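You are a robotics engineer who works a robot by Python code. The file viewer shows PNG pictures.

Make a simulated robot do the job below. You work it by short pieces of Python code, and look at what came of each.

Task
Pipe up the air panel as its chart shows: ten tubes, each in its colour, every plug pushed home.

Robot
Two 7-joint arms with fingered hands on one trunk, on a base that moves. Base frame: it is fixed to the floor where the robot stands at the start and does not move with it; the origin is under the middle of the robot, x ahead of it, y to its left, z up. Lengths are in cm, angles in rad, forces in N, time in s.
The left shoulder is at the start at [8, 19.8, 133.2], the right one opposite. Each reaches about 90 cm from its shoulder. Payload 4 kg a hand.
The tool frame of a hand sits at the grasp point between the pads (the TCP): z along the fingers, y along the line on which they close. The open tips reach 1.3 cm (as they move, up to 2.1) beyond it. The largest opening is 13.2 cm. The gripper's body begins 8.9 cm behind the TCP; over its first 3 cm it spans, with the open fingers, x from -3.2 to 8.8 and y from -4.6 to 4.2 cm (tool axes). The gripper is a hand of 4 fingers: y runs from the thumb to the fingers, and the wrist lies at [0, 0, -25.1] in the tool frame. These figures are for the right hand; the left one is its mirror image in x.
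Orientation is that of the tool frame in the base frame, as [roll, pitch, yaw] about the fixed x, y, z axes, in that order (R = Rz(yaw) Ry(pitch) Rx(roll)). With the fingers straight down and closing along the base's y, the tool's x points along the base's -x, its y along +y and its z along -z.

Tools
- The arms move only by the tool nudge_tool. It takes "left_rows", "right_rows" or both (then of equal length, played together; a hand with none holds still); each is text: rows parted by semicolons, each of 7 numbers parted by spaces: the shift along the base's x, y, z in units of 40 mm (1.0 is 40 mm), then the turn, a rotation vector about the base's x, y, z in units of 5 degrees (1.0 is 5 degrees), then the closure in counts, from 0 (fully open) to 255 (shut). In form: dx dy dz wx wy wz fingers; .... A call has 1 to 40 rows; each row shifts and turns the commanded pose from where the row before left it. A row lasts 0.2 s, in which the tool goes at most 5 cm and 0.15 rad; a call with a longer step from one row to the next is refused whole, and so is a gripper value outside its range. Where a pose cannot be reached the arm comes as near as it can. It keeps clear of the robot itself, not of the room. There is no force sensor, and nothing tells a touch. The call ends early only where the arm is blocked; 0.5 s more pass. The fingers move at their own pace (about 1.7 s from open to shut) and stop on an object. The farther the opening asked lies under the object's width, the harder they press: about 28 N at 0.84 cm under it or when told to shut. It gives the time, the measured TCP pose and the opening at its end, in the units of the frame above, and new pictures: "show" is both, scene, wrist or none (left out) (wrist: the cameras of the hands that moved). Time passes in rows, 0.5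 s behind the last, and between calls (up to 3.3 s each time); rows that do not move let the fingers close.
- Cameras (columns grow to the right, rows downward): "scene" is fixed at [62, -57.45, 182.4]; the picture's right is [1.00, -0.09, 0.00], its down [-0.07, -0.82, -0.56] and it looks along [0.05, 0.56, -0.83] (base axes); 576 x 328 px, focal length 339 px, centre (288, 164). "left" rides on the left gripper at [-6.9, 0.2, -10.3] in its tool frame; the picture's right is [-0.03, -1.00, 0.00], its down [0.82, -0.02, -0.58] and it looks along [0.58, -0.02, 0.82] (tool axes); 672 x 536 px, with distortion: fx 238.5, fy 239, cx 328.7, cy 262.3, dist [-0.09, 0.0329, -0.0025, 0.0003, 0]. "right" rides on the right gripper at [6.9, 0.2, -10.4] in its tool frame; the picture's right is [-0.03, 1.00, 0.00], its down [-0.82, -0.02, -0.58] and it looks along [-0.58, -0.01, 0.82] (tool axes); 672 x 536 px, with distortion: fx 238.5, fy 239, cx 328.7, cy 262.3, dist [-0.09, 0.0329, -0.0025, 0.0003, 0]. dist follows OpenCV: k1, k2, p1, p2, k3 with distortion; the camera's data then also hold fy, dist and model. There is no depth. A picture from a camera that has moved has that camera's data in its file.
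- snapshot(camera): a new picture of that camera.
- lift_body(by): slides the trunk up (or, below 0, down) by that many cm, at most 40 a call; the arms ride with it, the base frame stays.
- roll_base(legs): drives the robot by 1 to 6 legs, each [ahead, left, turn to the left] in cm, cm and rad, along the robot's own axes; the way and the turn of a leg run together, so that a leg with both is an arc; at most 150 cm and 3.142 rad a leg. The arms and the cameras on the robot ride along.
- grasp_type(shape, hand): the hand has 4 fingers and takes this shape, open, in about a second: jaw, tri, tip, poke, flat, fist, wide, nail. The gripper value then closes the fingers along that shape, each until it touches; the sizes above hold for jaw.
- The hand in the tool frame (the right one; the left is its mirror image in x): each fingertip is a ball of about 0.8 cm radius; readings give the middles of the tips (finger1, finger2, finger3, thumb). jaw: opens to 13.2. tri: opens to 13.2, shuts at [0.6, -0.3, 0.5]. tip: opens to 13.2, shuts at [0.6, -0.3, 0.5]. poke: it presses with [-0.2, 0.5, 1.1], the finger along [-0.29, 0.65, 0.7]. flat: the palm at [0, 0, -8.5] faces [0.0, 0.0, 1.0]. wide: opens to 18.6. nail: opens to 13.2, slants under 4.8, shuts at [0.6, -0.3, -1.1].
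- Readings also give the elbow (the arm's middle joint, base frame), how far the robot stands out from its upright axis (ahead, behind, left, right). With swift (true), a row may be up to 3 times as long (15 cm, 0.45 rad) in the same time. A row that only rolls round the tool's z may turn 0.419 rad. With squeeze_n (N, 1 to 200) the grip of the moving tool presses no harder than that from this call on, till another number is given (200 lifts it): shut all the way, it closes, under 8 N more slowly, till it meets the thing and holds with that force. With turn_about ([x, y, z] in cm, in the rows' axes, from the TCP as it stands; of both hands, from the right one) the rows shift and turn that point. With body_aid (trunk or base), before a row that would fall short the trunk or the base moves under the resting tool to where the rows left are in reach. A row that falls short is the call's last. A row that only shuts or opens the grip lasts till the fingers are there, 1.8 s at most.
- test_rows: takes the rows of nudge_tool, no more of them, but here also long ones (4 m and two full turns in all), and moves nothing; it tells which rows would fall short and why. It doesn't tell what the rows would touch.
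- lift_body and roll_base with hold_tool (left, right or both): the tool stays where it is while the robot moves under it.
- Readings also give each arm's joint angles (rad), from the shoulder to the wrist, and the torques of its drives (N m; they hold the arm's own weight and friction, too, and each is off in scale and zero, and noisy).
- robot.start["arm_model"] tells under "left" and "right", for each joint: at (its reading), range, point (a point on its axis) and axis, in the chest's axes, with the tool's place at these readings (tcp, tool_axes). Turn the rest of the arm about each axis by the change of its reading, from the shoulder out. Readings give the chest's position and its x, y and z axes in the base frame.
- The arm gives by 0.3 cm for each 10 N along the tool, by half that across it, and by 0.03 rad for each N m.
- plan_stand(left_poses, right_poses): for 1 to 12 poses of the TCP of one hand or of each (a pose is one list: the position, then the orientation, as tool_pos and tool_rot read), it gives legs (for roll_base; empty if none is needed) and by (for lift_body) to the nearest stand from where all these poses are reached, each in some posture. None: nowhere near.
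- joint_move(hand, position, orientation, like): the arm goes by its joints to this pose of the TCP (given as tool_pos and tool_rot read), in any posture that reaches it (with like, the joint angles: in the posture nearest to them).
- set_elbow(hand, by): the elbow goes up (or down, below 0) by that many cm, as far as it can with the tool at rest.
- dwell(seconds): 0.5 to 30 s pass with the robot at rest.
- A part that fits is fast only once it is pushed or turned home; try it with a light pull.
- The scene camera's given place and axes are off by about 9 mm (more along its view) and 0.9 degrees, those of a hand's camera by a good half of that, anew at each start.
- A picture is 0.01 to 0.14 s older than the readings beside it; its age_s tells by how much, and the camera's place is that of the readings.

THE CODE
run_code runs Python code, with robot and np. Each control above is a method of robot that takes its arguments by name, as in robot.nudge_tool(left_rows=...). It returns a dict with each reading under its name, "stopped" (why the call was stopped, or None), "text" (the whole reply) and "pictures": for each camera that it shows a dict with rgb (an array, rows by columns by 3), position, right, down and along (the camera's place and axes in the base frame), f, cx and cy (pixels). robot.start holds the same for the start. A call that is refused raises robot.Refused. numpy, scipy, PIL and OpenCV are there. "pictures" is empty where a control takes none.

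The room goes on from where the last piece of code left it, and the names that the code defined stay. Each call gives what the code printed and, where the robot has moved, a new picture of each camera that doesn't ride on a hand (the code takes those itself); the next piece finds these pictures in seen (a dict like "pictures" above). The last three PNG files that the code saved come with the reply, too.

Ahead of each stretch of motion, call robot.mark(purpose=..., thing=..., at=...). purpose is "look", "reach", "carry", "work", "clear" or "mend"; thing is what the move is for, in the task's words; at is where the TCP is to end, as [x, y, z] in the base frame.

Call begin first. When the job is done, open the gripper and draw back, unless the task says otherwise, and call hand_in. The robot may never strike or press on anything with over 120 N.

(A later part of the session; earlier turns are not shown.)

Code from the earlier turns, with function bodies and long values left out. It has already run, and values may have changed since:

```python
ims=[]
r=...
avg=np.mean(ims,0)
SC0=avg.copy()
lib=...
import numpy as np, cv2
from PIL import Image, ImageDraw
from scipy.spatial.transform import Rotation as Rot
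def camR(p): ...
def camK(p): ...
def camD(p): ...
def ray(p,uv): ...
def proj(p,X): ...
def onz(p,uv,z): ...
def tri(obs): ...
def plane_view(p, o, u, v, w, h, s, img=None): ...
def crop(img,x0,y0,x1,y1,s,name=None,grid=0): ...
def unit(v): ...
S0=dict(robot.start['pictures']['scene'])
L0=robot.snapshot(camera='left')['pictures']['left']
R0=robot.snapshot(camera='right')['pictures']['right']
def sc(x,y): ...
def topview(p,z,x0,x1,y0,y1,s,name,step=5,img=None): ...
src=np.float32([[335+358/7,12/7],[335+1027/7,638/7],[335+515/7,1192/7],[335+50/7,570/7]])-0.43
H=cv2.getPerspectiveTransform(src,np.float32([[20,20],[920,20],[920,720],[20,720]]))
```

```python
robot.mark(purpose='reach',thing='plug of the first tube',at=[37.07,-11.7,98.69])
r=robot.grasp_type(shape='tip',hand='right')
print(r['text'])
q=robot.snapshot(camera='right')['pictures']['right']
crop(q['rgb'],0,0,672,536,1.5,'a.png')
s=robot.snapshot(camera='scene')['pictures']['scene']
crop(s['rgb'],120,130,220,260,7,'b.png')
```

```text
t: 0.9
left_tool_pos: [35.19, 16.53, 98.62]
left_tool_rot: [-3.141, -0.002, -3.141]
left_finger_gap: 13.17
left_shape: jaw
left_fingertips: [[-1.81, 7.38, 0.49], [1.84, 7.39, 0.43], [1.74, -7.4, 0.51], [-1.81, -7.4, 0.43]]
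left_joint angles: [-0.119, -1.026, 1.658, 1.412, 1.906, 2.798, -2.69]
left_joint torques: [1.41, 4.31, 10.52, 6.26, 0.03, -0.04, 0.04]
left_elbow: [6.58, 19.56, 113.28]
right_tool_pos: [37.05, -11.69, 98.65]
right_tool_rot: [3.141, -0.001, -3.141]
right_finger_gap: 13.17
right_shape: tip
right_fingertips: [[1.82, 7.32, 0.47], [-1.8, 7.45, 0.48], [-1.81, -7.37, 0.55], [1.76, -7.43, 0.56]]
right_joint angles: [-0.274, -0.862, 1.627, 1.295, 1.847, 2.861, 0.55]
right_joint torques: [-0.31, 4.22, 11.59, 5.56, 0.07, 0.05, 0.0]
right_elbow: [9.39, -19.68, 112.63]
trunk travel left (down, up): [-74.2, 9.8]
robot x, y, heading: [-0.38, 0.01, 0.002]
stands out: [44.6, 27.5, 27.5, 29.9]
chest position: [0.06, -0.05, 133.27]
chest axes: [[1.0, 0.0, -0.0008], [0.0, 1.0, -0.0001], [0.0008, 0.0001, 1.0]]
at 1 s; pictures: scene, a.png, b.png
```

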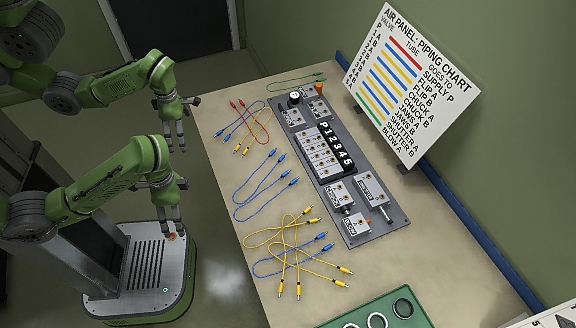

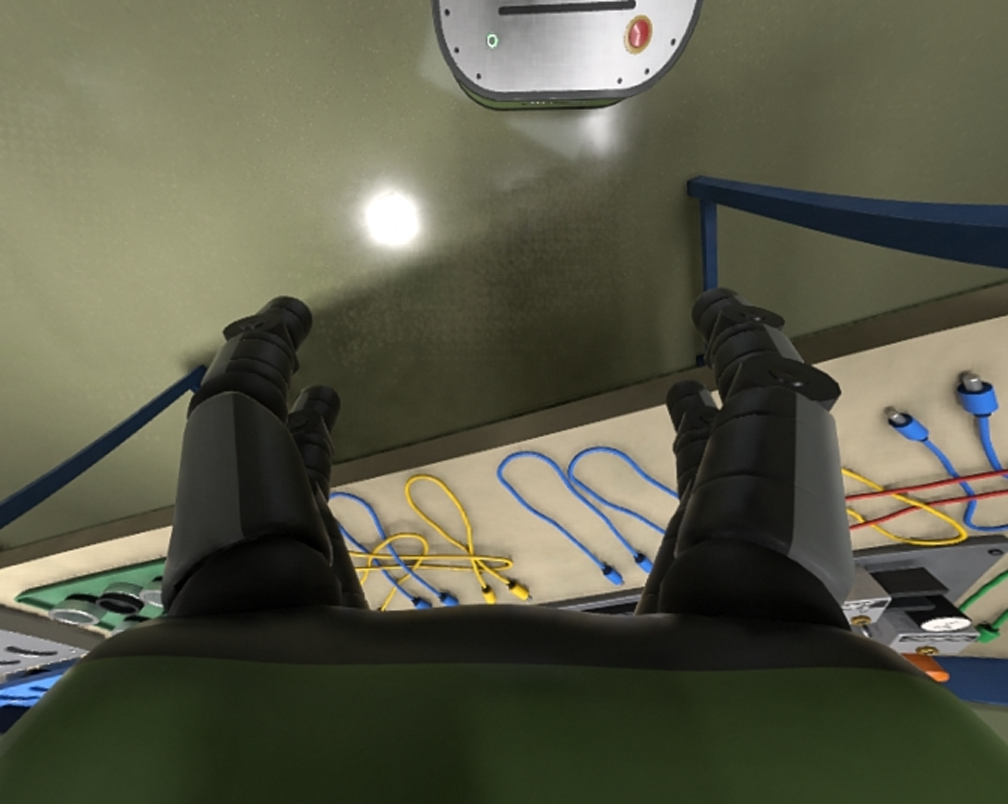

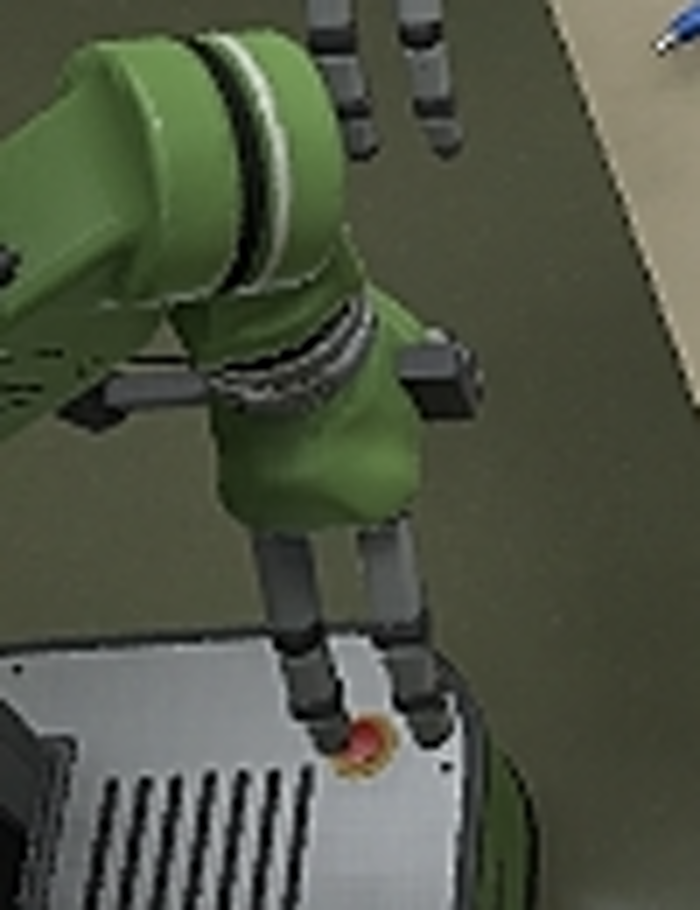

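```python
lib2=r'''
from scipy.optimize import least_squares
AM=robot.start['arm_model']
def _rot(a,t):
    x,y,z=a;c=np.cos(t);s=np.sin(t);C=1-c
    return np.array([[c+x*x*C,x*y*C-z*s,x*z*C+y*s],[y*x*C+z*s,c+y*y*C,y*z*C-x*s],[z*x*C-y*s,z*y*C+x*s,c+z*z*C]])
_A={h:dict(at=np.array(AM[h]['at']),rng=np.array(AM[h]['range']),pt=np.array(AM[h]['point']),ax=np.array([unit(a) for a in AM[h]['axis']]),tcp=np.array(AM[h]['tcp']),R=np.array(AM[h]['tool_axes']).T) for h in AM}
def fk(h,q,full=False):
    m=_A[h];R=np.eye(3);t=np.zeros(3);P=[];Ax=[]
    for i in range(7):
        p=R@m['pt'][i]+t;a=R@m['ax'][i];P.append(p);Ax.append(a)
        Q=_rot(a,q[i]-m['at'][i]);R=Q@R;t=Q@(t-p)+p
    X=R@m['tcp']+t;RR=R@m['R']
    return (X,RR,np.array(P),np.array(Ax)) if full else (X,RR)
def ik(h,X,R,q0,it=60,marg=0.03):
    # X,R in the chest frame
    m=_A[h];q=np.array(q0,float);lo=m['rng'][:,0]+marg;hi=m['rng'][:,1]-marg;q=np.clip(q,lo,hi)
    for k in range(it):
        x,r,P,Ax=fk(h,q,True)
        e=np.r_[X-x,25*Rot.from_matrix(R@r.T).as_rotvec()]
        n=np.linalg.norm(e)
        if n<0.02: break
        J=np.vstack([np.cross(Ax,x-P).T,25*Ax.T]);free=np.ones(7,bool)
        if n>8:e=e*8/n
        for _ in range(4):
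            Jf=J*free;dq=Jf.T@np.linalg.solve(Jf@Jf.T+1.0*np.eye(6),e)
            bad=((q<=lo+1e-9)&(dq<0))|((q>=hi-1e-9)&(dq>0))
            if not bad.any():break
            free&=~bad
        q=np.clip(q+dq,lo,hi)
    return q,n
def Rz(t): return _rot([0,0,1.],t)
def rpy2R(r): return Rot.from_euler('xyz',r).as_matrix()
def R2rpy(R): return Rot.from_matrix(R).as_euler('xyz')
def tochest(stand,X,R):
    # stand = x,y,heading,chest z
    Q=Rz(stand[2]);return Q.T@(np.array(X)-[stand[0],stand[1],stand[3]]),Q.T@R
def hv(deg): return np.array([np.cos(np.radians(deg)),np.sin(np.radians(deg)),0.])
UP=np.array([0,0,1.])
def toolR(h,head,elev,camup):
    # fingers point along heading (deg), elev deg below the horizontal; camera on the upper side or not
    e=np.radians(elev);z=hv(head)*np.cos(e)-UP*np.sin(e);n=hv(head)*np.sin(e)+UP*np.cos(e)
    c=n if camup else -n
    x=c if h=='right' else -c
    return np.array([x,np.cross(z,x),z]).T
'''
open('lib2.py','w').write(lib2); exec(lib2)
for h in ('left','right'):
    print(h,fk(h,r[h+'_joint angles']))
def tv(u,v): return np.array([125-v/12,65-u/12])
plugs={'R1':((367,860),(322,881)),'R2':((375,900),(330,922)),'Bl1':((500,952),(535,990)),'Bl2':((530,921),(574,949)),'Yl1':((583,878),(633,905)),'Yl2':((604,846),(655,872)),
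'G1':((185,518),(178,468)),'G2':((232,508),(222,458)),'Ba1':((660,764),(618,730)),'Ba2':((692,724),(651,693)),'Bb1':((760,722),(734,681)),'Bb2':((799,693),(770,652)),
'Ya1':((928,655),(897,612)),'Ya2':((962,645),(953,591)),'Bc1':((1027,625),(1007,577)),'Bc2':((1072,605),(1050,559)),'Yb1':((1133,563),(1157,515)),'Yb2':((1174,586),(1197,536)),'Yc1':((1170,696),(1224,702)),'Yc2':((1157,747),(1209,762))}
PL={}
for k,(a,b) in plugs.items():
    A,B=tv(*a),tv(*b);d=B-A;PL[k]=((A*0.55+B*0.45),np.degrees(np.arctan2(d[1],d[0])));print(k,PL[k][0],round(PL[k][1]),round(np.linalg.norm(d),2))
```

```text
left (array([ 34.99,  16.48, -34.52]), array([[-1.,  0.,  0.],
       [ 0.,  1., -0.],
       [-0., -0., -1.]]))
right (array([ 36.89, -11.6 , -34.49]), array([[-1.,  0.,  0.],
       [ 0.,  1.,  0.],
       [-0.,  0., -1.]]))
R1 [52.55 36.1 ] 115 4.14
R2 [49.18 35.44] 116 4.17
Bl1 [44.24 22.02] -137 4.31
Bl2 [47.2  19.18] -122 4.35
Yl1 [50.82 14.54] -118 4.74
Yl2 [53.52 12.75] -117 4.77
G1 [83.71 49.85] 8 4.21
G2 [84.54 46.04] 11 4.25
Ba1 [62.61 11.57] 51 4.5
Ba2 [65.83  8.87] 53 4.28
Bb1 [66.37  2.64] 32 4.05
Bb2 [68.79 -0.5 ] 35 4.18
Ya1 [ 72.03 -11.17] 36 4.42
Ya2 [ 73.28 -14.83] 9 4.56
Bc1 [ 74.72 -19.83] 23 4.33
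Bc2 [ 76.31 -23.51] 26 4.25
Yb1 [ 79.88 -30.32] -27 4.47
Yb2 [ 78.04 -33.7 ] -25 4.59
Yc1 [ 66.78 -34.53] -96 4.53
Yc2 [ 62.19 -33.37] -106 4.51
at 1 s; pictures: none, as the robot has not moved
```

```python
BA=17.4
def B2W(u,v,z=0.): return hv(BA)*u+hv(BA+90)*v+UP*z
def W2B(X): return np.array([np.dot(X,hv(BA)),np.dot(X,hv(BA+90)),X[2]])
def mkstand(u,v,z=133.27,hd=0): X=B2W(u,v); return (X[0],X[1],np.radians(BA+hd),z)
st=mkstand(15,-15)
for h in ('right','left'):
  q0=np.array(r[h+'_joint angles'])
  for cu in (True,False):
    for hd in (-135,-90,-45,0,45,90,135):
      X,R=tochest(st,B2W(60,-15+(-10 if h=='right' else 10),89),toolR(h,BA+hd,48,cu))
      out=[]
      for j5,j6 in ((1.8,2),(0.8,1.),(2.6,1.5),(-1.5,-2),(-0.5,-1),(-2.5,-1.5)):
        for j7 in (-2,0,2):
          q,n=ik(h,X,R,np.r_[q0[:4],j5,j6,j7])
          if n<0.05 and not any(np.sign(o[5])==np.sign(q[5]) and abs(o[6]-q[6])<2 and abs(o[4]-q[4])<2 for o in out): out.append(q)
      print(h,cu,hd,*[np.round(o,1) for o in out])
```

```text
right True -135 [-0.4  0.4  0.9  0.1  1.6  2.8 -0.1] [-0.4  0.4  0.9  0.1  1.  -2.8 -0.7]
right True -90 [-0.6 -0.   1.   0.7  1.3  2.7 -0.7] [-0.6 -0.1  1.2  0.4  0.4 -2.5 -1.6]
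right True -45 [-0.7 -0.6  1.1  1.2  1.7  2.  -0.8] [-0.7 -0.6  1.3  1.1 -0.1 -1.9 -2.6]
right True 0 [-0.4 -0.9  1.   1.6  2.5  1.3 -1.4] [-0.4 -0.8  0.8  1.8  0.  -1.3  2.4]
right True 45 [ 0.1 -0.8  1.   1.6  1.  -1.5  1.1]
right True 90 [ 0.2 -0.1  0.5  1.5  1.7 -2.5  1. ]
right True 135 [0.  0.1 1.  0.4 2.4 2.8 1.2] [ 0.   0.1  1.   0.4  1.8 -2.8  0.5]
right False -135 [-0.4  0.4  0.9  0.1  1.  -2.8  2.4]
right False -90 [-0.6 -0.   0.9  0.8  1.2  2.8  2.3] [-0.6 -0.1  1.1  0.5  0.4 -2.6  1.5]
right False -45 [-0.7 -0.5  0.9  1.4  1.7  2.1  2.2] [-0.7  0.2 -0.4  2.1  0.1 -2.3  0.5]
right False 0 [-0.4 -0.8  0.8  1.8  2.4  1.3  1.7] [-0.4 -0.7  0.7  1.9  0.1 -1.4 -0.7]
right False 45 [ 0.1 -0.2 -0.1  2.2  1.1 -1.7 -1.8]
right False 90 [ 0.2 -0.3  1.   1.1  1.6 -2.3 -2.3]
right False 135 [ 0.   0.1  1.   0.4  2.4  2.8 -2. ] [ 0.   0.1  1.2  0.1  1.6 -2.6 -2.8]
left True -135 [0.  0.1 1.  0.4 2.4 2.8 1.2] [ 0.   0.1  1.2  0.1  1.5 -2.5  0.3]
left True -90 [ 0.2  0.   0.2  1.7  1.8 -2.5  1.1]
left True -45 [ 0.1 -0.4  0.3  2.   1.1 -1.7  1.3]
left True 0 [-0.4 -0.9  1.   1.6  2.5  1.3 -1.4] [-0.4 -0.9  1.   1.6  0.  -1.3  2.4]
left True 45 [-0.7 -0.6  1.1  1.2  1.7  2.  -0.8] [-0.7 -0.6  1.2  1.1 -0.1 -2.  -2.6]
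left True 90 [-0.6 -0.   1.   0.7  1.4  2.7 -0.7] [-0.6 -0.1  1.1  0.5  0.4 -2.6 -1.6]
left True 135 [-0.4  0.4  0.9  0.1  1.6  2.8 -0.1] [-0.4  0.4  0.9  0.1  1.  -2.8 -0.7]
left False -135 [ 0.   0.1  1.   0.4  2.4  2.8 -1.9] [ 0.   0.1  1.1  0.2  1.6 -2.6 -2.8]
left False -90 [ 0.2 -0.4  1.1  1.   1.5 -2.2 -2.4]
left False -45 [ 0.1 -0.7  0.9  1.6  1.  -1.5 -2. ]
left False 0 [-0.4 -0.5  0.3  2.1  2.4  1.5  1.6] [-0.4 -0.3 -0.1  2.3  0.1 -1.5 -0.7]
left False 45 [-0.7 -0.5  0.9  1.4  1.7  2.1  2.2] [-0.7  0.1 -0.3  2.1  0.1 -2.3  0.5]
left False 90 [-0.6 -0.   0.9  0.8  1.2  2.8  2.3] [-0.6 -0.1  1.1  0.6  0.5 -2.6  1.6]
left False 135 [-0.4  0.4  0.9  0.1  1.  -2.8  2.4]
at 1 s; pictures: none, as the robot has not moved
```

```python
ST={'r':r}
def legto(u,v,hd=0):
    x,y,t=ST['r']['robot x, y, heading'];T=B2W(u,v);w=np.radians(BA+hd)-t
    d=(Rz(t).T@(T-[x,y,0]))[:2]
    V=np.eye(2) if abs(w)<1e-4 else np.array([[np.sin(w),-(1-np.cos(w))],[1-np.cos(w),np.sin(w)]])/w
    a=np.linalg.solve(V,d);return [round(float(a[0]),1),round(float(a[1]),1),round(float(w),3)]
def brief(r,hs=('left','right')):
    ST['r']=r
    print('t',r['t'],'stopped',r['stopped'],'base',r['robot x, y, heading'],'chest z',r['chest position'][2])
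    for h in hs: print(h,'B',W2B(r[h+'_tool_pos']),'rot',r[h+'_tool_rot'],'gap',r[h+'_finger_gap'],'q',np.round(r[h+'_joint angles'],2))
lg=legto(15,-15);print(lg)
robot.mark(purpose='reach',thing='the tubes on the bench',at=[float(v) for v in B2W(52,-26.7,98.7)])
r=robot.roll_base(legs=[lg]);brief(r)
L1=robot.snapshot(camera='left')['pictures']['left']; R1=robot.snapshot(camera='right')['pictures']['right']
PICS=[]
def keep(h,p,r):
    p=dict(p);p['hand']=h;p['X']=np.array(r[h+'_tool_pos']);p['R']=rpy2R(r[h+'_tool_rot']);p['tips']=np.array(r[h+'_fingertips']);p['q']=np.array(r[h+'_joint angles']);p['t']=r['t'];PICS.append(p);return len(PICS)-1
keep('left',L0,robot.start);keep('right',R0,robot.start);keep('left',L1,r);keep('right',R1,r)
crop(L1['rgb'],0,0,672,536,1.5,'a.png');crop(R1['rgb'],0,0,672,536,2,'b.png')
```

```text
[17.5, -12.7, 0.302]
t 3.1 stopped None base [18.63, -9.5, 0.297] chest z 133.23
left B [50.38  1.26 98.62] rot [3.141, -0.003, -2.844] gap 13.17 q [-0.12 -1.03  1.66  1.41  1.9   2.8  -2.69]
right B [ 52.28 -26.74  98.57] rot [3.14, -0.004, -2.843] gap 13.17 q [-0.27 -0.86  1.63  1.29  1.85  2.86  0.55]
at 3 s; pictures: scene, a.png, b.png
```

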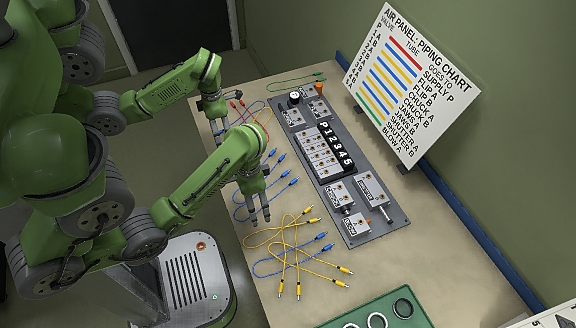

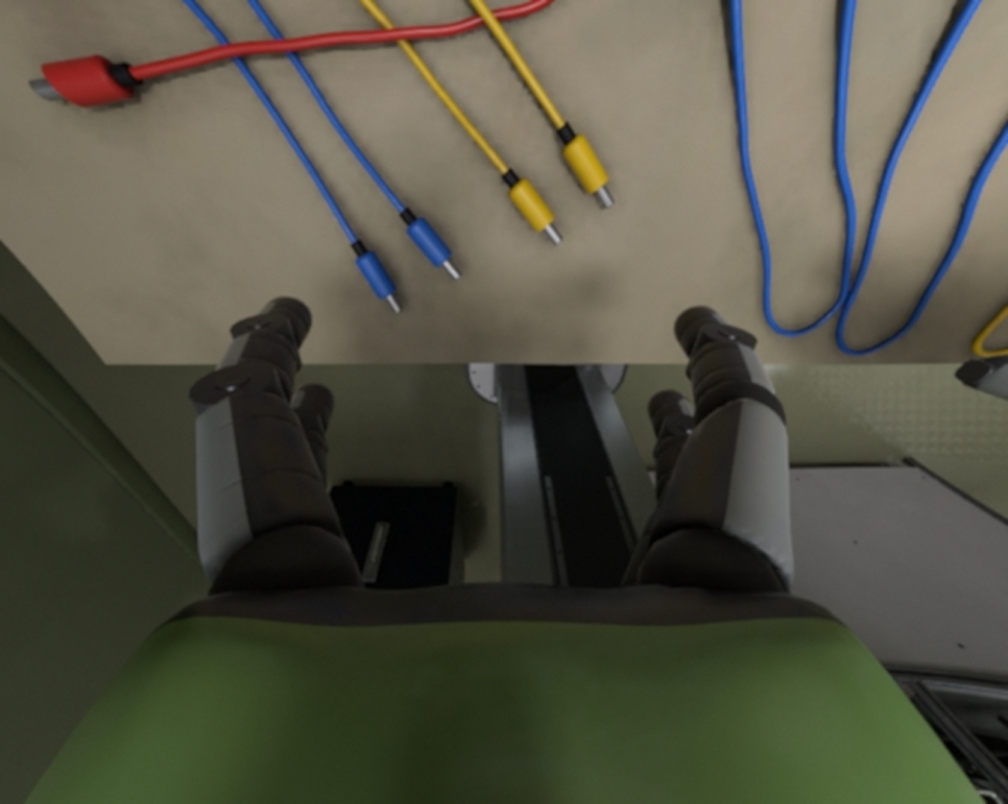

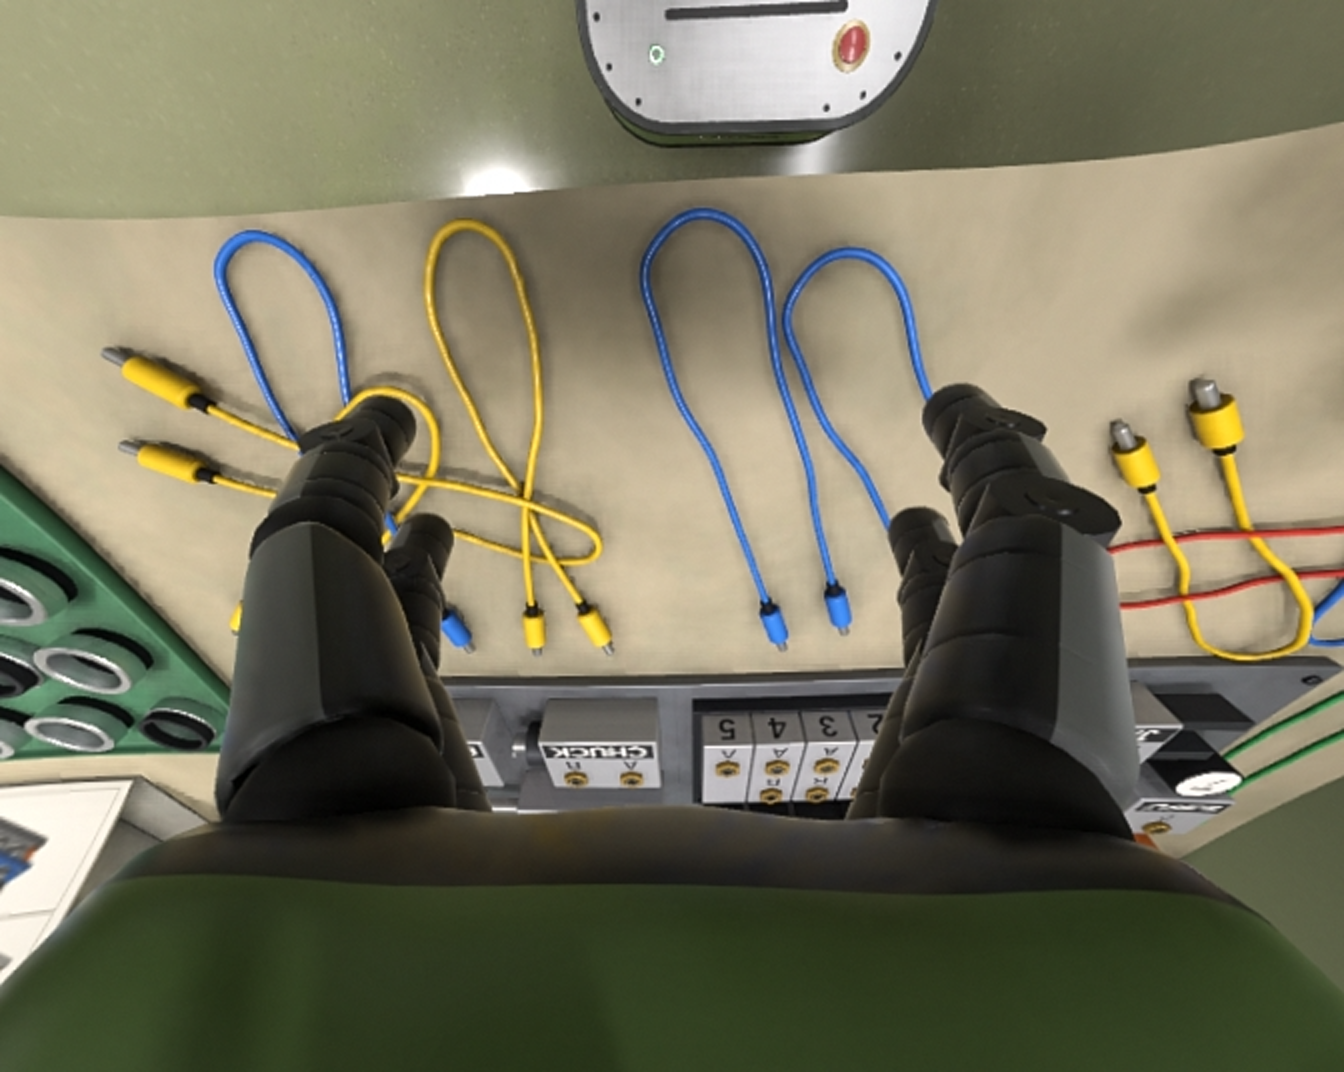

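```python
lib3=r'''
from scipy.spatial.transform import Slerp
GRIP={'left':0,'right':0}
def pose(h,r=None):
    r=r or ST['r'];return np.array(r[h+'_tool_pos'],float),rpy2R(r[h+'_tool_rot'])
def cnt(gap): return int(round(np.clip(255*(1-gap/13.2),0,255)))
def ang(Ra,Rb): return np.linalg.norm(Rot.from_matrix(Rb@Ra.T).as_rotvec())
def seg(A,B,v=4.0,w=0.13,n=None,pivot=(0,0,0),ease=False):
    # poses from A (left out) to B; the point pivot (tool frame) goes straight
    (Xa,Ra),(Xb,Rb)=A[:2],B[:2];pv=np.array(pivot,float);rv=Rot.from_matrix(Rb@Ra.T).as_rotvec()
    if n is None: n=int(max(1,np.ceil(max(np.linalg.norm(Xb-Xa)/v,np.linalg.norm(rv)/w)-1e-9)))
    out=[]
    for i in range(1,n+1):
        t=i/n
        R=Rot.from_rotvec(rv*t).as_matrix()@Ra
        out.append(((Xa+Ra@pv)*(1-t)+(Xb+Rb@pv)*t-R@pv,R))
    return out
def rows_of(start,poses,grips):
    X,R=start;out=[]
    if np.isscalar(grips): grips=[grips]*len(poses)
    for (Y,Q),g in zip(poses,grips):
        d=(Y-X)/4;w=np.degrees(Rot.from_matrix(Q@R.T).as_rotvec())/5
        out.append(' '.join('%.4f'%a for a in np.r_[d,w])+' %d'%int(round(g)));X,R=Y,Q
    return out
def stand_now(r=None):
    r=r or ST['r'];c=r['chest position'];return (c[0],c[1],r['robot x, y, heading'][2],c[2])
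def simq(h,poses,q0=None,st=None):
    q=np.array(ST['r'][h+'_joint angles'] if q0 is None else q0);st=st or stand_now();Q=[];E=[]
    for X,R in poses:
        q,n=ik(h,*tochest(st,X,R),q,marg=0.0);Q.append(q);E.append(n)
    return np.array(Q),np.array(E)
def test(h,poses,g=None):
    rows=rows_of(pose(h),poses,GRIP[h] if g is None else g)
    return robot.test_rows(**{h+'_rows':';'.join(rows[:40])})['text']
def play(h,poses,grips=None,start=None,**kw):
    if grips is None: grips=GRIP[h]
    rows=rows_of(start or pose(h),poses,grips)
    for i in range(0,len(rows),40):
        r=robot.nudge_tool(**{h+'_rows':';'.join(rows[i:i+40])},**kw);ST['r']=r
        if r['stopped']: print('STOPPED',r['stopped']);break
    GRIP[h]=int(rows[-1].split()[-1])
    X,R=pose(h);print(h,'t',r['t'],'at B',W2B(X),'err',W2B(X-poses[-1][0]),'%.2f deg'%np.degrees(ang(R,poses[-1][1])),'gap',r[h+'_finger_gap'],'q',np.round(r[h+'_joint angles'],2))
    return r
def snap(h,n=3):
    ps=[robot.snapshot(camera=h)['pictures'][h] for i in range(n)];p=dict(ps[-1]);p['rgb']=np.mean([a['rgb'] for a in ps],0).round().astype(np.uint8)
    if h=='scene': return p
    i=keep(h,p,ST['r']);PICS[i]['i']=i;return PICS[i]
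def mark(purpose,thing,X): robot.mark(purpose=purpose,thing=thing,at=[round(float(a),1) for a in X])
'''
open('lib3.py','w').write(lib3); exec(lib3)
T=(B2W(70,-30,106),toolR('right',BA,80,False))
ps=seg(pose('right'),T,v=2.6)
print(len(ps),test('right',ps))
mark('reach','yellow tube plug',T[0])
r=play('right',ps,cnt(3.0))
print(r['right_fingertips'])
p=snap('right');crop(p['rgb'],0,0,672,536,2,'a.png')
```

```text
8 every row is in reach
right fingertips at the last pose, as now bent (base frame): [[71.7, -1.2, 105.3], [75.1, -0.2, 106.0], [79.5, -14.3, 106.0], [76.1, -15.4, 105.3]]
right t 5.9 at B [ 69.71 -30.01 106.14] err [-0.29 -0.01  0.14] 0.32 deg gap 2.91 q [-0.12 -0.1   1.44  0.86  1.97  2.7   0.52]
[[1.78, 2.16, 0.5], [-1.8, 2.21, 0.55], [-1.77, -2.22, 0.46], [1.82, -2.31, 0.51]]
at 6 s; pictures: scene, a.png
```

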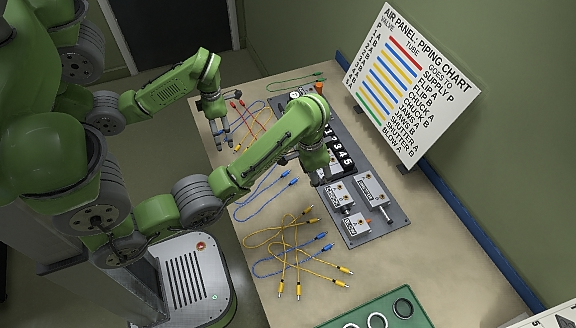

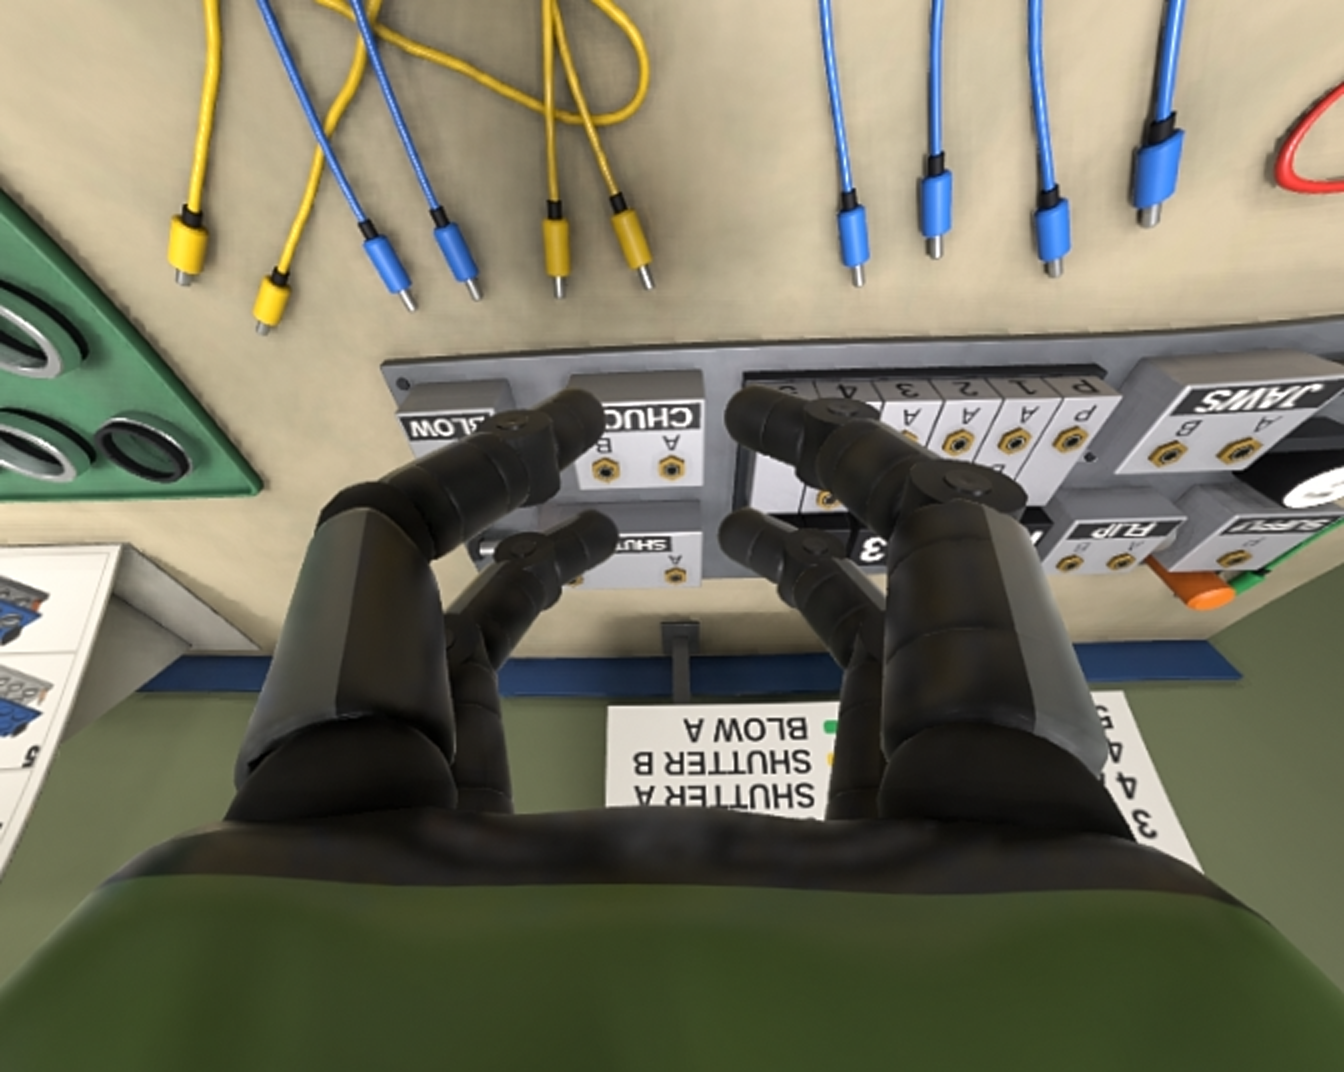

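```python
R2=snap('right',6)
crop(R2['rgb'],180,85,340,255,7,'a.png',grid=10)
crop(R2['rgb'],440,150,672,315,6,'b.png',grid=10)
crop(R1['rgb'],200,330,440,415,6,'c.png',grid=10)
```

```text
at 6 s; pictures: a.png, b.png, c.png
```

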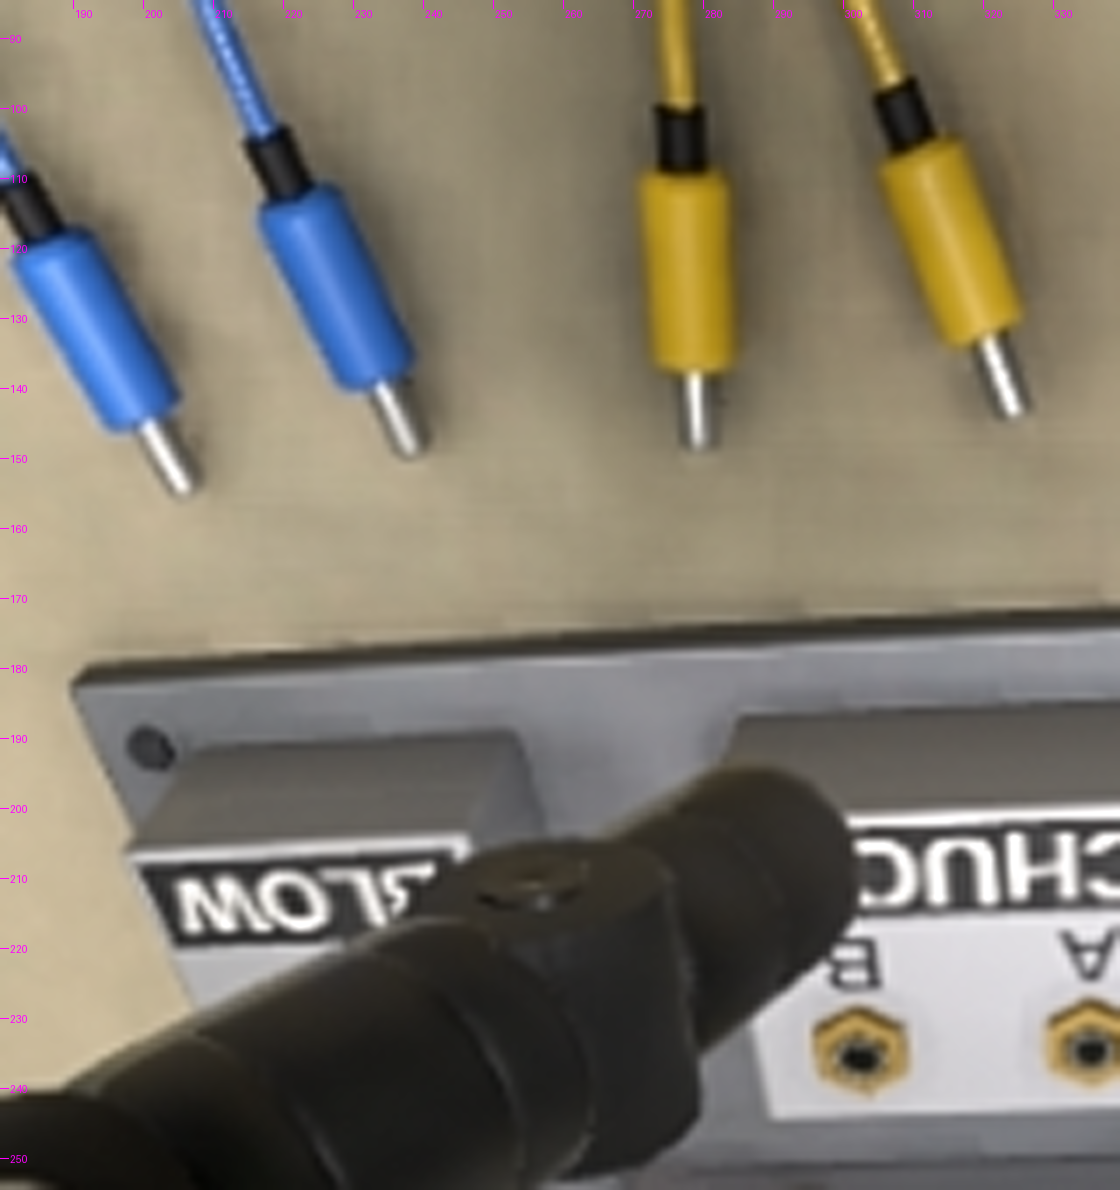

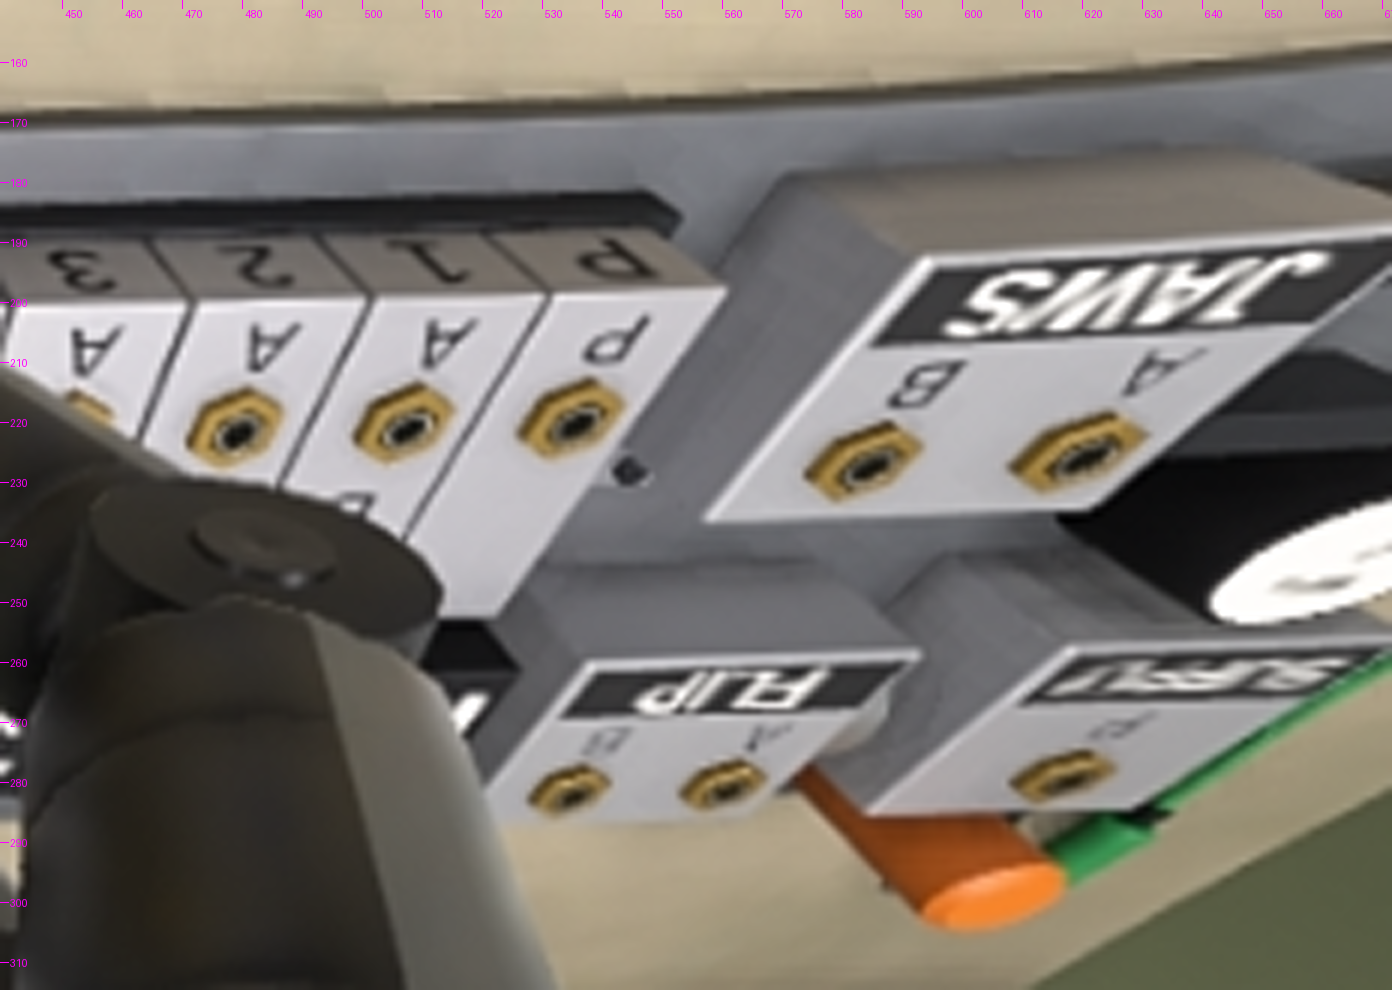

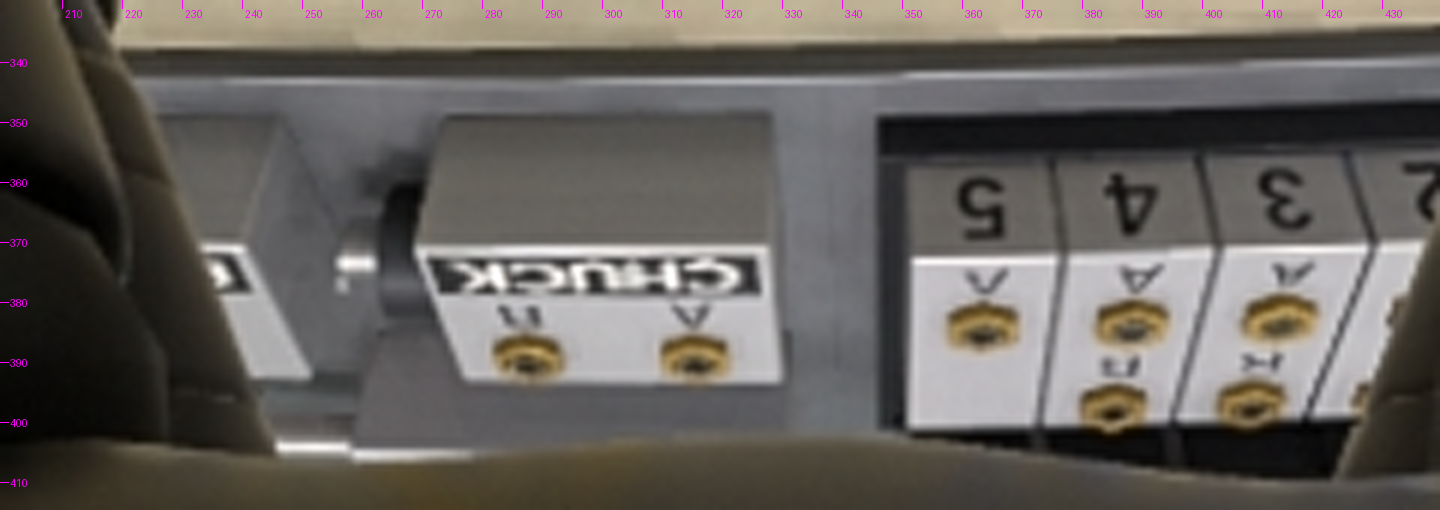

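```python
lib4=r'''
def mount_of(p): return p['R'].T@(np.array(p['position'])-p['X']), p['R'].T@camR(p)
def cam_of(p,cal=None):
    cal=cal or CAL;q=dict(p)
    if 'hand' in p:
        t,M=MOUNT[p['hand']];c=cal[p['hand']];pos=p['X']+p['R']@(t+c[:3]);R=p['R']@Rot.from_rotvec(c[3:]).as_matrix()@M
        if 'dp' in p: pos=pos+p['dp'][:3];R=Rot.from_rotvec(p['dp'][3:]).as_matrix()@R
    else:
        c=cal['scene'];pos=np.array(S0['position'])+c[:3];R=Rot.from_rotvec(c[3:]).as_matrix()@camR(S0)
    q['position']=pos;q['right'],q['down'],q['along']=R.T;return q
'''
open('lib4.py','w').write(lib4); exec(lib4)
for p in PICS: print(p['hand'],mount_of(p)[0],np.round(mount_of(p)[1].T.ravel(),4))
MOUNT={}
for h in ('left','right'):
    ms=[mount_of(p) for p in PICS if p['hand']==h]
    MOUNT[h]=(np.mean([m[0] for m in ms],0),Rot.from_matrix([m[1] for m in ms]).mean().as_matrix())
CAL={k:np.zeros(6) for k in('left','right','scene')}
def cx(x0,y0,s): return lambda X,Y:(x0+(X+.5)/s-.5,y0+(Y+.5)/s-.5)
OBS=[]  # picture index (-1 scene), name, uv, sigma
f=cx(260,65,7)
for k,v in dict(P=(307,482),A1=(337,530),A2=(367,581),A3=(399,634),A4=(430,689),A5=(464,746),B1=(412,507),B2=(443,556),B3=(476,608),B4=(509,662),JA=(244,326),JB=(274,379),FA=(423,272),FB=(456,323),SU=(356,171),CA=(557,852),CB=(601,926),BL=(704,1096),SA=(760,778),SB=(854,919),gauge=(242,209),orange=(412,137),plateFR=(627,1289),screwFR=(639,1252)).items(): OBS.append((-1,k,f(*v),0.3))
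i2=R2['i']
f=cx(180,85,7)
for k,v in dict(CB=(860,1057),CA=(1091,1051),screwFR=(151,750),plateFR=(72,685),Ya2t=(698,448),Ya1t=(1017,415),Bc1t=(413,452),Ya2c=(679,106),Ya1c=(894,86)).items(): OBS.append((i2,k,f(*v),0.5))
f=cx(440,150,6)
for k,v in dict(A2=(237,433),A1=(407,428),P=(575,424),JB=(868,467),JA=(1083,457),FB=(573,794),FA=(727,789),SU=(1068,780),orange=(993,896)).items(): OBS.append((i2,k,f(*v),0.5))
OBS+= [(i2,'SA',(337.8,288.3),0.7),(i2,'B4',(414.5,249),1.0),(i2,'Bb2t',(429.3,142),.8),(i2,'Bb1t',(467.7,127.5),.8),(i2,'gauge',(664,243),2)]
f=cx(200,330,6)
for k,v in dict(CB=(531,366),CA=(697,365),A5=(984,333),A4=(1133,331),A3=(1281,326),B4=(1114,413),B3=(1252,409)).items(): OBS.append((3,k,f(*v),0.5))
OBS+=[(3,'Ya2t',(268.8,326),.8),(3,'Ya1t',(304.5,325.5),.8),(3,'Bc1t',(235.5,325),.8),(3,'Bb2t',(391,323.5),.8),(3,'Bb1t',(422,316),.8),(3,'Ya2c',(265.5,302),.8),(3,'Ya1c',(291,301),.8),(3,'gauge',(603.5,392),1.),(3,'SU',(578.5,414),1.),
 (3,'Yl1t',(601,191),1),(3,'Yl2t',(560,212),1),(2,'Yl1t',(373,160.5),1),(2,'Yl2t',(405,136.5),1),(2,'Bl1t',(265,206.5),1),(2,'Bl2t',(304.5,184),1),(0,'Bl1t',(262,63),1),(0,'Bl2t',(300,5),1.5),(1,'Bl1t',(646,251),1),(1,'Bl2t',(594,273),1)]
f=cx(205,90,6)
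for k,v in dict(Bl1t=(54,279),Bl2t=(110,317),Yl1t=(174,380),Yl2t=(222,404),Ya1t=(650,692),Ya2t=(696,772),Bc1t=(734,855),Bb2t=(565,523),Bb1t=(514,482)).items(): OBS.append((-1,k,f(*v),0.6))
PT={}
def getpic(i): return S0 if i<0 else PICS[i]
def ba(verbose=True):
    global CAL
    names=sorted({o[1] for o in OBS if sum(a[1]==o[1] for a in OBS)>1})
    ob=[o for o in OBS if o[1] in names]
    for n in names:
        if n not in PT: PT[n]=tri([(cam_of(getpic(o[0])),np.array(o[2])) for o in ob if o[1]==n])[0]
    ks=['left','right','scene'];pis=sorted({o[0] for o in ob})
    grp={i:([names.index(o[1]) for o in ob if o[0]==i],np.array([o[2] for o in ob if o[0]==i]),np.array([o[3] for o in ob if o[0]==i])) for i in pis}
    def res(x):
        cal={k:x[6*j:6*j+6] for j,k in enumerate(ks)};X=x[18:].reshape(-1,3);e=[]
        for i in pis:
            ix,uv,sg=grp[i];e.append(((proj(cam_of(getpic(i),cal),X[ix])-uv)/sg[:,None]).ravel())
        e.append(x[:18]/np.array(([.35]*3+[.006]*3)*2+[.7]*3+[.011]*3))
        return np.concatenate(e)
    x0=np.r_[np.concatenate([CAL[k] for k in ks]),np.concatenate([PT[n] for n in names])]
    s=least_squares(res,x0,loss='soft_l1');x=s.x
    CAL={k:x[6*j:6*j+6] for j,k in enumerate(ks)}
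    for j,n in enumerate(names): PT[n]=x[18+3*j:21+3*j]
    print('rms',np.sqrt(np.mean(s.fun**2)))
    for k in ks: print(k,CAL[k][:3],np.degrees(CAL[k][3:]))
    if verbose:
        for n in names: print(n,W2B(PT[n]),end='; ')
ba()
```

```text
left [ -6.78   0.23 -10.29] [-0.02 -1.    0.    0.82 -0.02 -0.58  0.58 -0.01  0.82]
right [  6.89   0.15 -10.26] [-0.03  1.    0.   -0.82 -0.02 -0.58 -0.58 -0.02  0.82]
left [ -6.97   0.31 -10.31] [-0.03 -1.   -0.    0.82 -0.02 -0.58  0.58 -0.02  0.82]
right [  6.94  -0.   -10.32] [-0.03  1.    0.   -0.82 -0.02 -0.58 -0.58 -0.02  0.82]
right [  7.11   0.1  -10.34] [-0.02  1.    0.   -0.82 -0.02 -0.58 -0.58 -0.01  0.82]
right [  7.11   0.1  -10.34] [-0.02  1.    0.   -0.82 -0.02 -0.58 -0.58 -0.01  0.82]
rms 0.38594059846861695
left [-0.    0.25 -0.3 ] [-0.07 -0.01  0.31]
right [ 0.03 -0.16  0.2 ] [ 0.26 -0.02  0.15]
scene [-0.04 -0.75  0.53] [ 0.56 -1.15  0.24]
A1 [77.44 -9.49 92.51]; A2 [ 77.51 -12.91  92.47]; A3 [ 77.66 -16.26  92.31]; A4 [ 77.65 -19.68  92.31]; A5 [ 77.77 -23.09  92.19]; B3 [ 81.75 -16.21  92.33]; B4 [ 81.8  -19.64  92.29]; Bb1t [ 68.57 -15.68  88.04]; Bb2t [ 70.06 -19.39  87.88]; Bc1t [ 70.27 -40.48  87.52]; Bl1t [48.64  7.6  88.16]; Bl2t [50.66  3.94 87.88]; CA [ 79.16 -29.81  92.19]; CB [ 79.23 -33.83  92.14]; FA [88.86  4.8  92.66]; FB [88.93  0.82 92.6 ]; JA [78.42  4.51 92.78]; JB [78.48  0.49 92.76]; P [77.16 -6.43 92.87]; SA [ 89.73 -29.6   92.03]; SU [88.74 13.13 92.74]; Ya1c [ 65.56 -32.25  87.82]; Ya1t [ 70.01 -30.77  87.94]; Ya2c [ 65.66 -35.29  87.85]; Ya2t [ 70.39 -35.82  87.67]; Yl1t [52.76 -2.03 87.98]; Yl2t [54.73 -4.5  87.81]; gauge [81.98 13.08 92.22]; orange [92.17 13.24 93.89]; plateFR [ 73.84 -47.72  87.72]; screwFR [ 74.98 -46.57  88.07];
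at 6 s; pictures: none, as the robot has not moved
```

```python
lib4=r'''
def cam_of(p,cal=None,dp=None):
    cal=cal or CAL;q=dict(p)
    if 'hand' in p:
        t,M=MOUNT[p['hand']];c=cal[p['hand']];Rt=camR(p)@M.T
        pos=np.array(p['position'])+Rt@c[:3];R=Rt@Rot.from_rotvec(c[3:]).as_matrix()@M
        if dp is None: dp=p.get('dp')
        if dp is not None: pos=pos+dp[:3];R=Rot.from_rotvec(dp[3:]).as_matrix()@R
    else:
        c=cal['scene'];pos=np.array(S0['position'])+c[:3];R=Rot.from_rotvec(c[3:]).as_matrix()@camR(S0)
    q['position']=pos;q['right'],q['down'],q['along']=R.T;return q
PORTS=['P','A1','A2','A3','A4','A5','B1','B2','B3','B4','JA','JB','FA','FB','SU','CA','CB','BL','SA','SB']
def ba(verbose=True):
    global CAL,ZP,ZB
    names=sorted({o[1] for o in OBS if sum(a[1]==o[1] for a in OBS)>1 or o[1] in PORTS})
    ob=[o for o in OBS if o[1] in names]
    for n in names:
        if n not in PT:
            oo=[(cam_of(getpic(o[0])),np.array(o[2])) for o in ob if o[1]==n]
            PT[n]=tri(oo)[0] if len(oo)>1 and n not in PORTS else onz(*oo[0],92.4)
    ks=['left','right','scene'];pis=sorted({o[0] for o in ob});hp=[i for i in pis if i>=0];N=len(names)
    grp={i:([names.index(o[1]) for o in ob if o[0]==i],np.array([o[2] for o in ob if o[0]==i]),np.array([o[3] for o in ob if o[0]==i])) for i in pis}
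    ip=[names.index(n) for n in PORTS];ib=[j for j,n in enumerate(names) if n[0] in 'YBRG' and len(n)>2 and n[-1] in 'tc']
    I=lambda n:names.index(n)
    def res(x):
        cal={k:x[6*j:6*j+6] for j,k in enumerate(ks)};X=x[18:18+3*N].reshape(-1,3);D=x[18+3*N:].reshape(-1,6);e=[]
        for i in pis:
            ix,uv,sg=grp[i];e.append(((proj(cam_of(getpic(i),cal,D[hp.index(i)] if i>=0 else None),X[ix])-uv)/sg[:,None]).ravel())
        e.append(x[:18]/np.array(([.35]*3+[.006]*3)*2+[.7]*3+[.011]*3))
        e.append((D/np.array([.06]*3+[.0015]*3)).ravel())
        e.append((X[ip,2]-X[ip,2].mean())/0.03);e.append((X[ib,2]-X[ib,2].mean())/0.06)
        d=(X[I('A5')]-X[I('P')])/5;b=np.mean([X[I('B%d'%k)]-X[I('A%d'%k)] for k in range(1,5)],0)
        for k in range(1,5): e.append((X[I('A%d'%k)]-X[I('P')]-k*d)[:2]/0.01);e.append((X[I('B%d'%k)]-X[I('A%d'%k)]-b)[:2]/0.01)
        e.append([np.dot(b,unit(d))/0.01])
        return np.concatenate(e)
    x0=np.r_[np.concatenate([CAL[k] for k in ks]),np.concatenate([PT[n] for n in names]),np.concatenate([PICS[i].get('dp',np.zeros(6)) for i in hp])]
    s=least_squares(res,x0,loss='soft_l1',x_scale='jac',max_nfev=25);x=s.x
    CAL={k:x[6*j:6*j+6] for j,k in enumerate(ks)}
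    for j,n in enumerate(names): PT[n]=x[18+3*j:21+3*j]
    for j,i in enumerate(hp): PICS[i]['dp']=x[18+3*N+6*j:24+3*N+6*j]
    ZP=np.mean([PT[n][2] for n in PORTS]);ZB=np.mean([PT[names[j]][2] for j in ib])
    print('rms %.2f ZP %.2f ZB %.2f'%(np.sqrt(np.mean(s.fun**2)),ZP,ZB))
    for k in ks: print(k,CAL[k][:3],np.degrees(CAL[k][3:]))
    if verbose:
        for n in names: print(n,W2B(PT[n]),end='; ')
        print()
'''
open('lib4.py','w').write(lib4); exec(lib4)
for h,sx in (('left',-1),('right',1)): MOUNT[h]=(np.array([6.9*sx,0.2,-10.35]),MOUNT[h][1])
ba()
c=cam_of(R2);f=cx(180,85,7)
P_=lambda X,Y:onz(c,f(X,Y),ZB)
a=[P_(679,106),P_(684,172),P_(694,371),P_(698,448)]
print('len',[np.linalg.norm(a[i+1]-a[i]) for i in range(3)])
print('dia body',np.linalg.norm(P_(645,270)-P_(733,266)),'collar',np.linalg.norm(P_(655,140)-P_(708,138)),'stem',np.linalg.norm(P_(679,410)-P_(715,409)),'tube',np.linalg.norm(P_(659,50)-P_(695,50)))
Q_=lambda X,Y:onz(c,f(X,Y),ZP)
print('hex',np.linalg.norm(Q_(813,1052)-Q_(909,1052)),'hole',np.linalg.norm(Q_(843,1057)-Q_(878,1057)),'ring',np.linalg.norm(Q_(834,1057)-Q_(886,1057)))
f=cx(440,150,6)
print('coil',W2B(tri([(c,np.array(f(519,670))),(cam_of(S0),np.array(cx(260,65,7)(400,404)))])[0]))
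print('manifold top',W2B(tri([(c,np.array(f(727,290))),(cam_of(S0),np.array(cx(260,65,7)(244,476)))])[0]))
print('jaws top',W2B(tri([(c,np.array(f(707,520))),(cam_of(S0),np.array(cx(260,65,7)(322,401)))])[0]))
```

```text
rms 0.37 ZP 92.00 ZB 87.61
left [ 0.04 -0.01 -0.25] [ 0.04 -0.02  0.16]
right [-0.01  0.04  0.54] [ 0.81 -0.09 -0.05]
scene [-0.04 -0.    0.16] [ 0.22 -1.3   0.42]
A1 [77.42 -9.49 92.01]; A2 [ 77.49 -12.9   92.01]; A3 [ 77.56 -16.31  92.01]; A4 [ 77.63 -19.72  92.01]; A5 [ 77.7  -23.13  92.  ]; B1 [81.53 -9.41 92.  ]; B2 [ 81.6  -12.82  92.  ]; B3 [ 81.68 -16.23  92.01]; B4 [ 81.74 -19.64  92.  ]; BL [ 79.43 -42.61  92.  ]; Bb1t [ 68.6  -15.75  87.62]; Bb2t [ 70.05 -19.49  87.61]; Bc1t [ 70.28 -40.43  87.59]; Bl1t [48.5   7.43 87.64]; Bl2t [50.54  3.68 87.58]; CA [ 79.14 -29.79  92.  ]; CB [ 79.21 -33.79  92.  ]; FA [88.82  4.88 92.  ]; FB [88.88  0.87 92.  ]; JA [78.44  4.69 92.  ]; JB [78.53  0.68 92.  ]; P [77.35 -6.08 92.  ]; SA [ 89.55 -29.59  92.  ]; SB [ 89.73 -37.59  92.  ]; SU [88.67 13.19 92.01]; Ya1c [ 65.62 -32.3   87.62]; Ya1t [ 70.09 -30.82  87.63]; Ya2c [ 65.75 -35.35  87.62]; Ya2t [ 70.41 -35.84  87.61]; Yl1t [52.74 -2.36 87.61]; Yl2t [54.73 -4.85 87.59]; gauge [81.91 13.03 91.55]; orange [92.12 13.37 93.13]; plateFR [ 73.9  -47.68  87.73]; screwFR [ 75.03 -46.53  88.06]; 
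len [np.float64(0.8221478875896271), np.float64(2.724431159571428), np.float64(1.1626814316687681)]
dia body 1.313635226932939 collar 0.7550704804708703 stem 0.5649300763106212 tube 0.49525878568623305
hex 1.6644186972281099 hole 0.6084331603840912 ring 0.9039897760279064
coil [83.5  -3.9  92.73]
manifold top [74.82 -4.18 91.3 ]
jaws top [80.34 -1.08 91.47]
at 6 s; pictures: none, as the robot has not moved
```

```python
S2=snap('scene',6)
def overlay(p,img,box,s,pts,name=None,lines=()):
    x0,y0,x1,y1=box;im=crop(img,x0,y0,x1,y1,s);d=ImageDraw.Draw(im);x0=max(int(x0),0);y0=max(int(y0),0)
    g=lambda X:(proj(p,X)-[x0,y0]+.5)*s-.5
    for X,l in pts:
        u,v=g(X);d.ellipse([u-2,v-2,u+2,v+2],outline=(255,0,255));d.text((u+4,v-4),l,fill=(255,0,255))
    for L in lines: d.line([tuple(g(X)) for X in L],fill=(255,255,0))
    if name: im.save(name)
    return im
def toolgrid(X,R): return [(X+R@np.array([x,0,z]),'%d,%d'%(x,z) if x in(-6,6) else '') for x in(-6,-3,0,3,6) for z in(0,-5,-10,-15,-20,-25)]
cs=cam_of(S0)
overlay(cs,S2['rgb'],(255,85,350,200),9,toolgrid(*pose('right')),'a.png')
overlay(cs,SC0,(115,125,205,245),9,toolgrid(*pose('right',robot.start)),'b.png')
overlay(cs,SC0,(125,40,215,160),9,toolgrid(*pose('left',robot.start)),'c.png')
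```

```text
at 6 s; pictures: a.png, b.png, c.png
```

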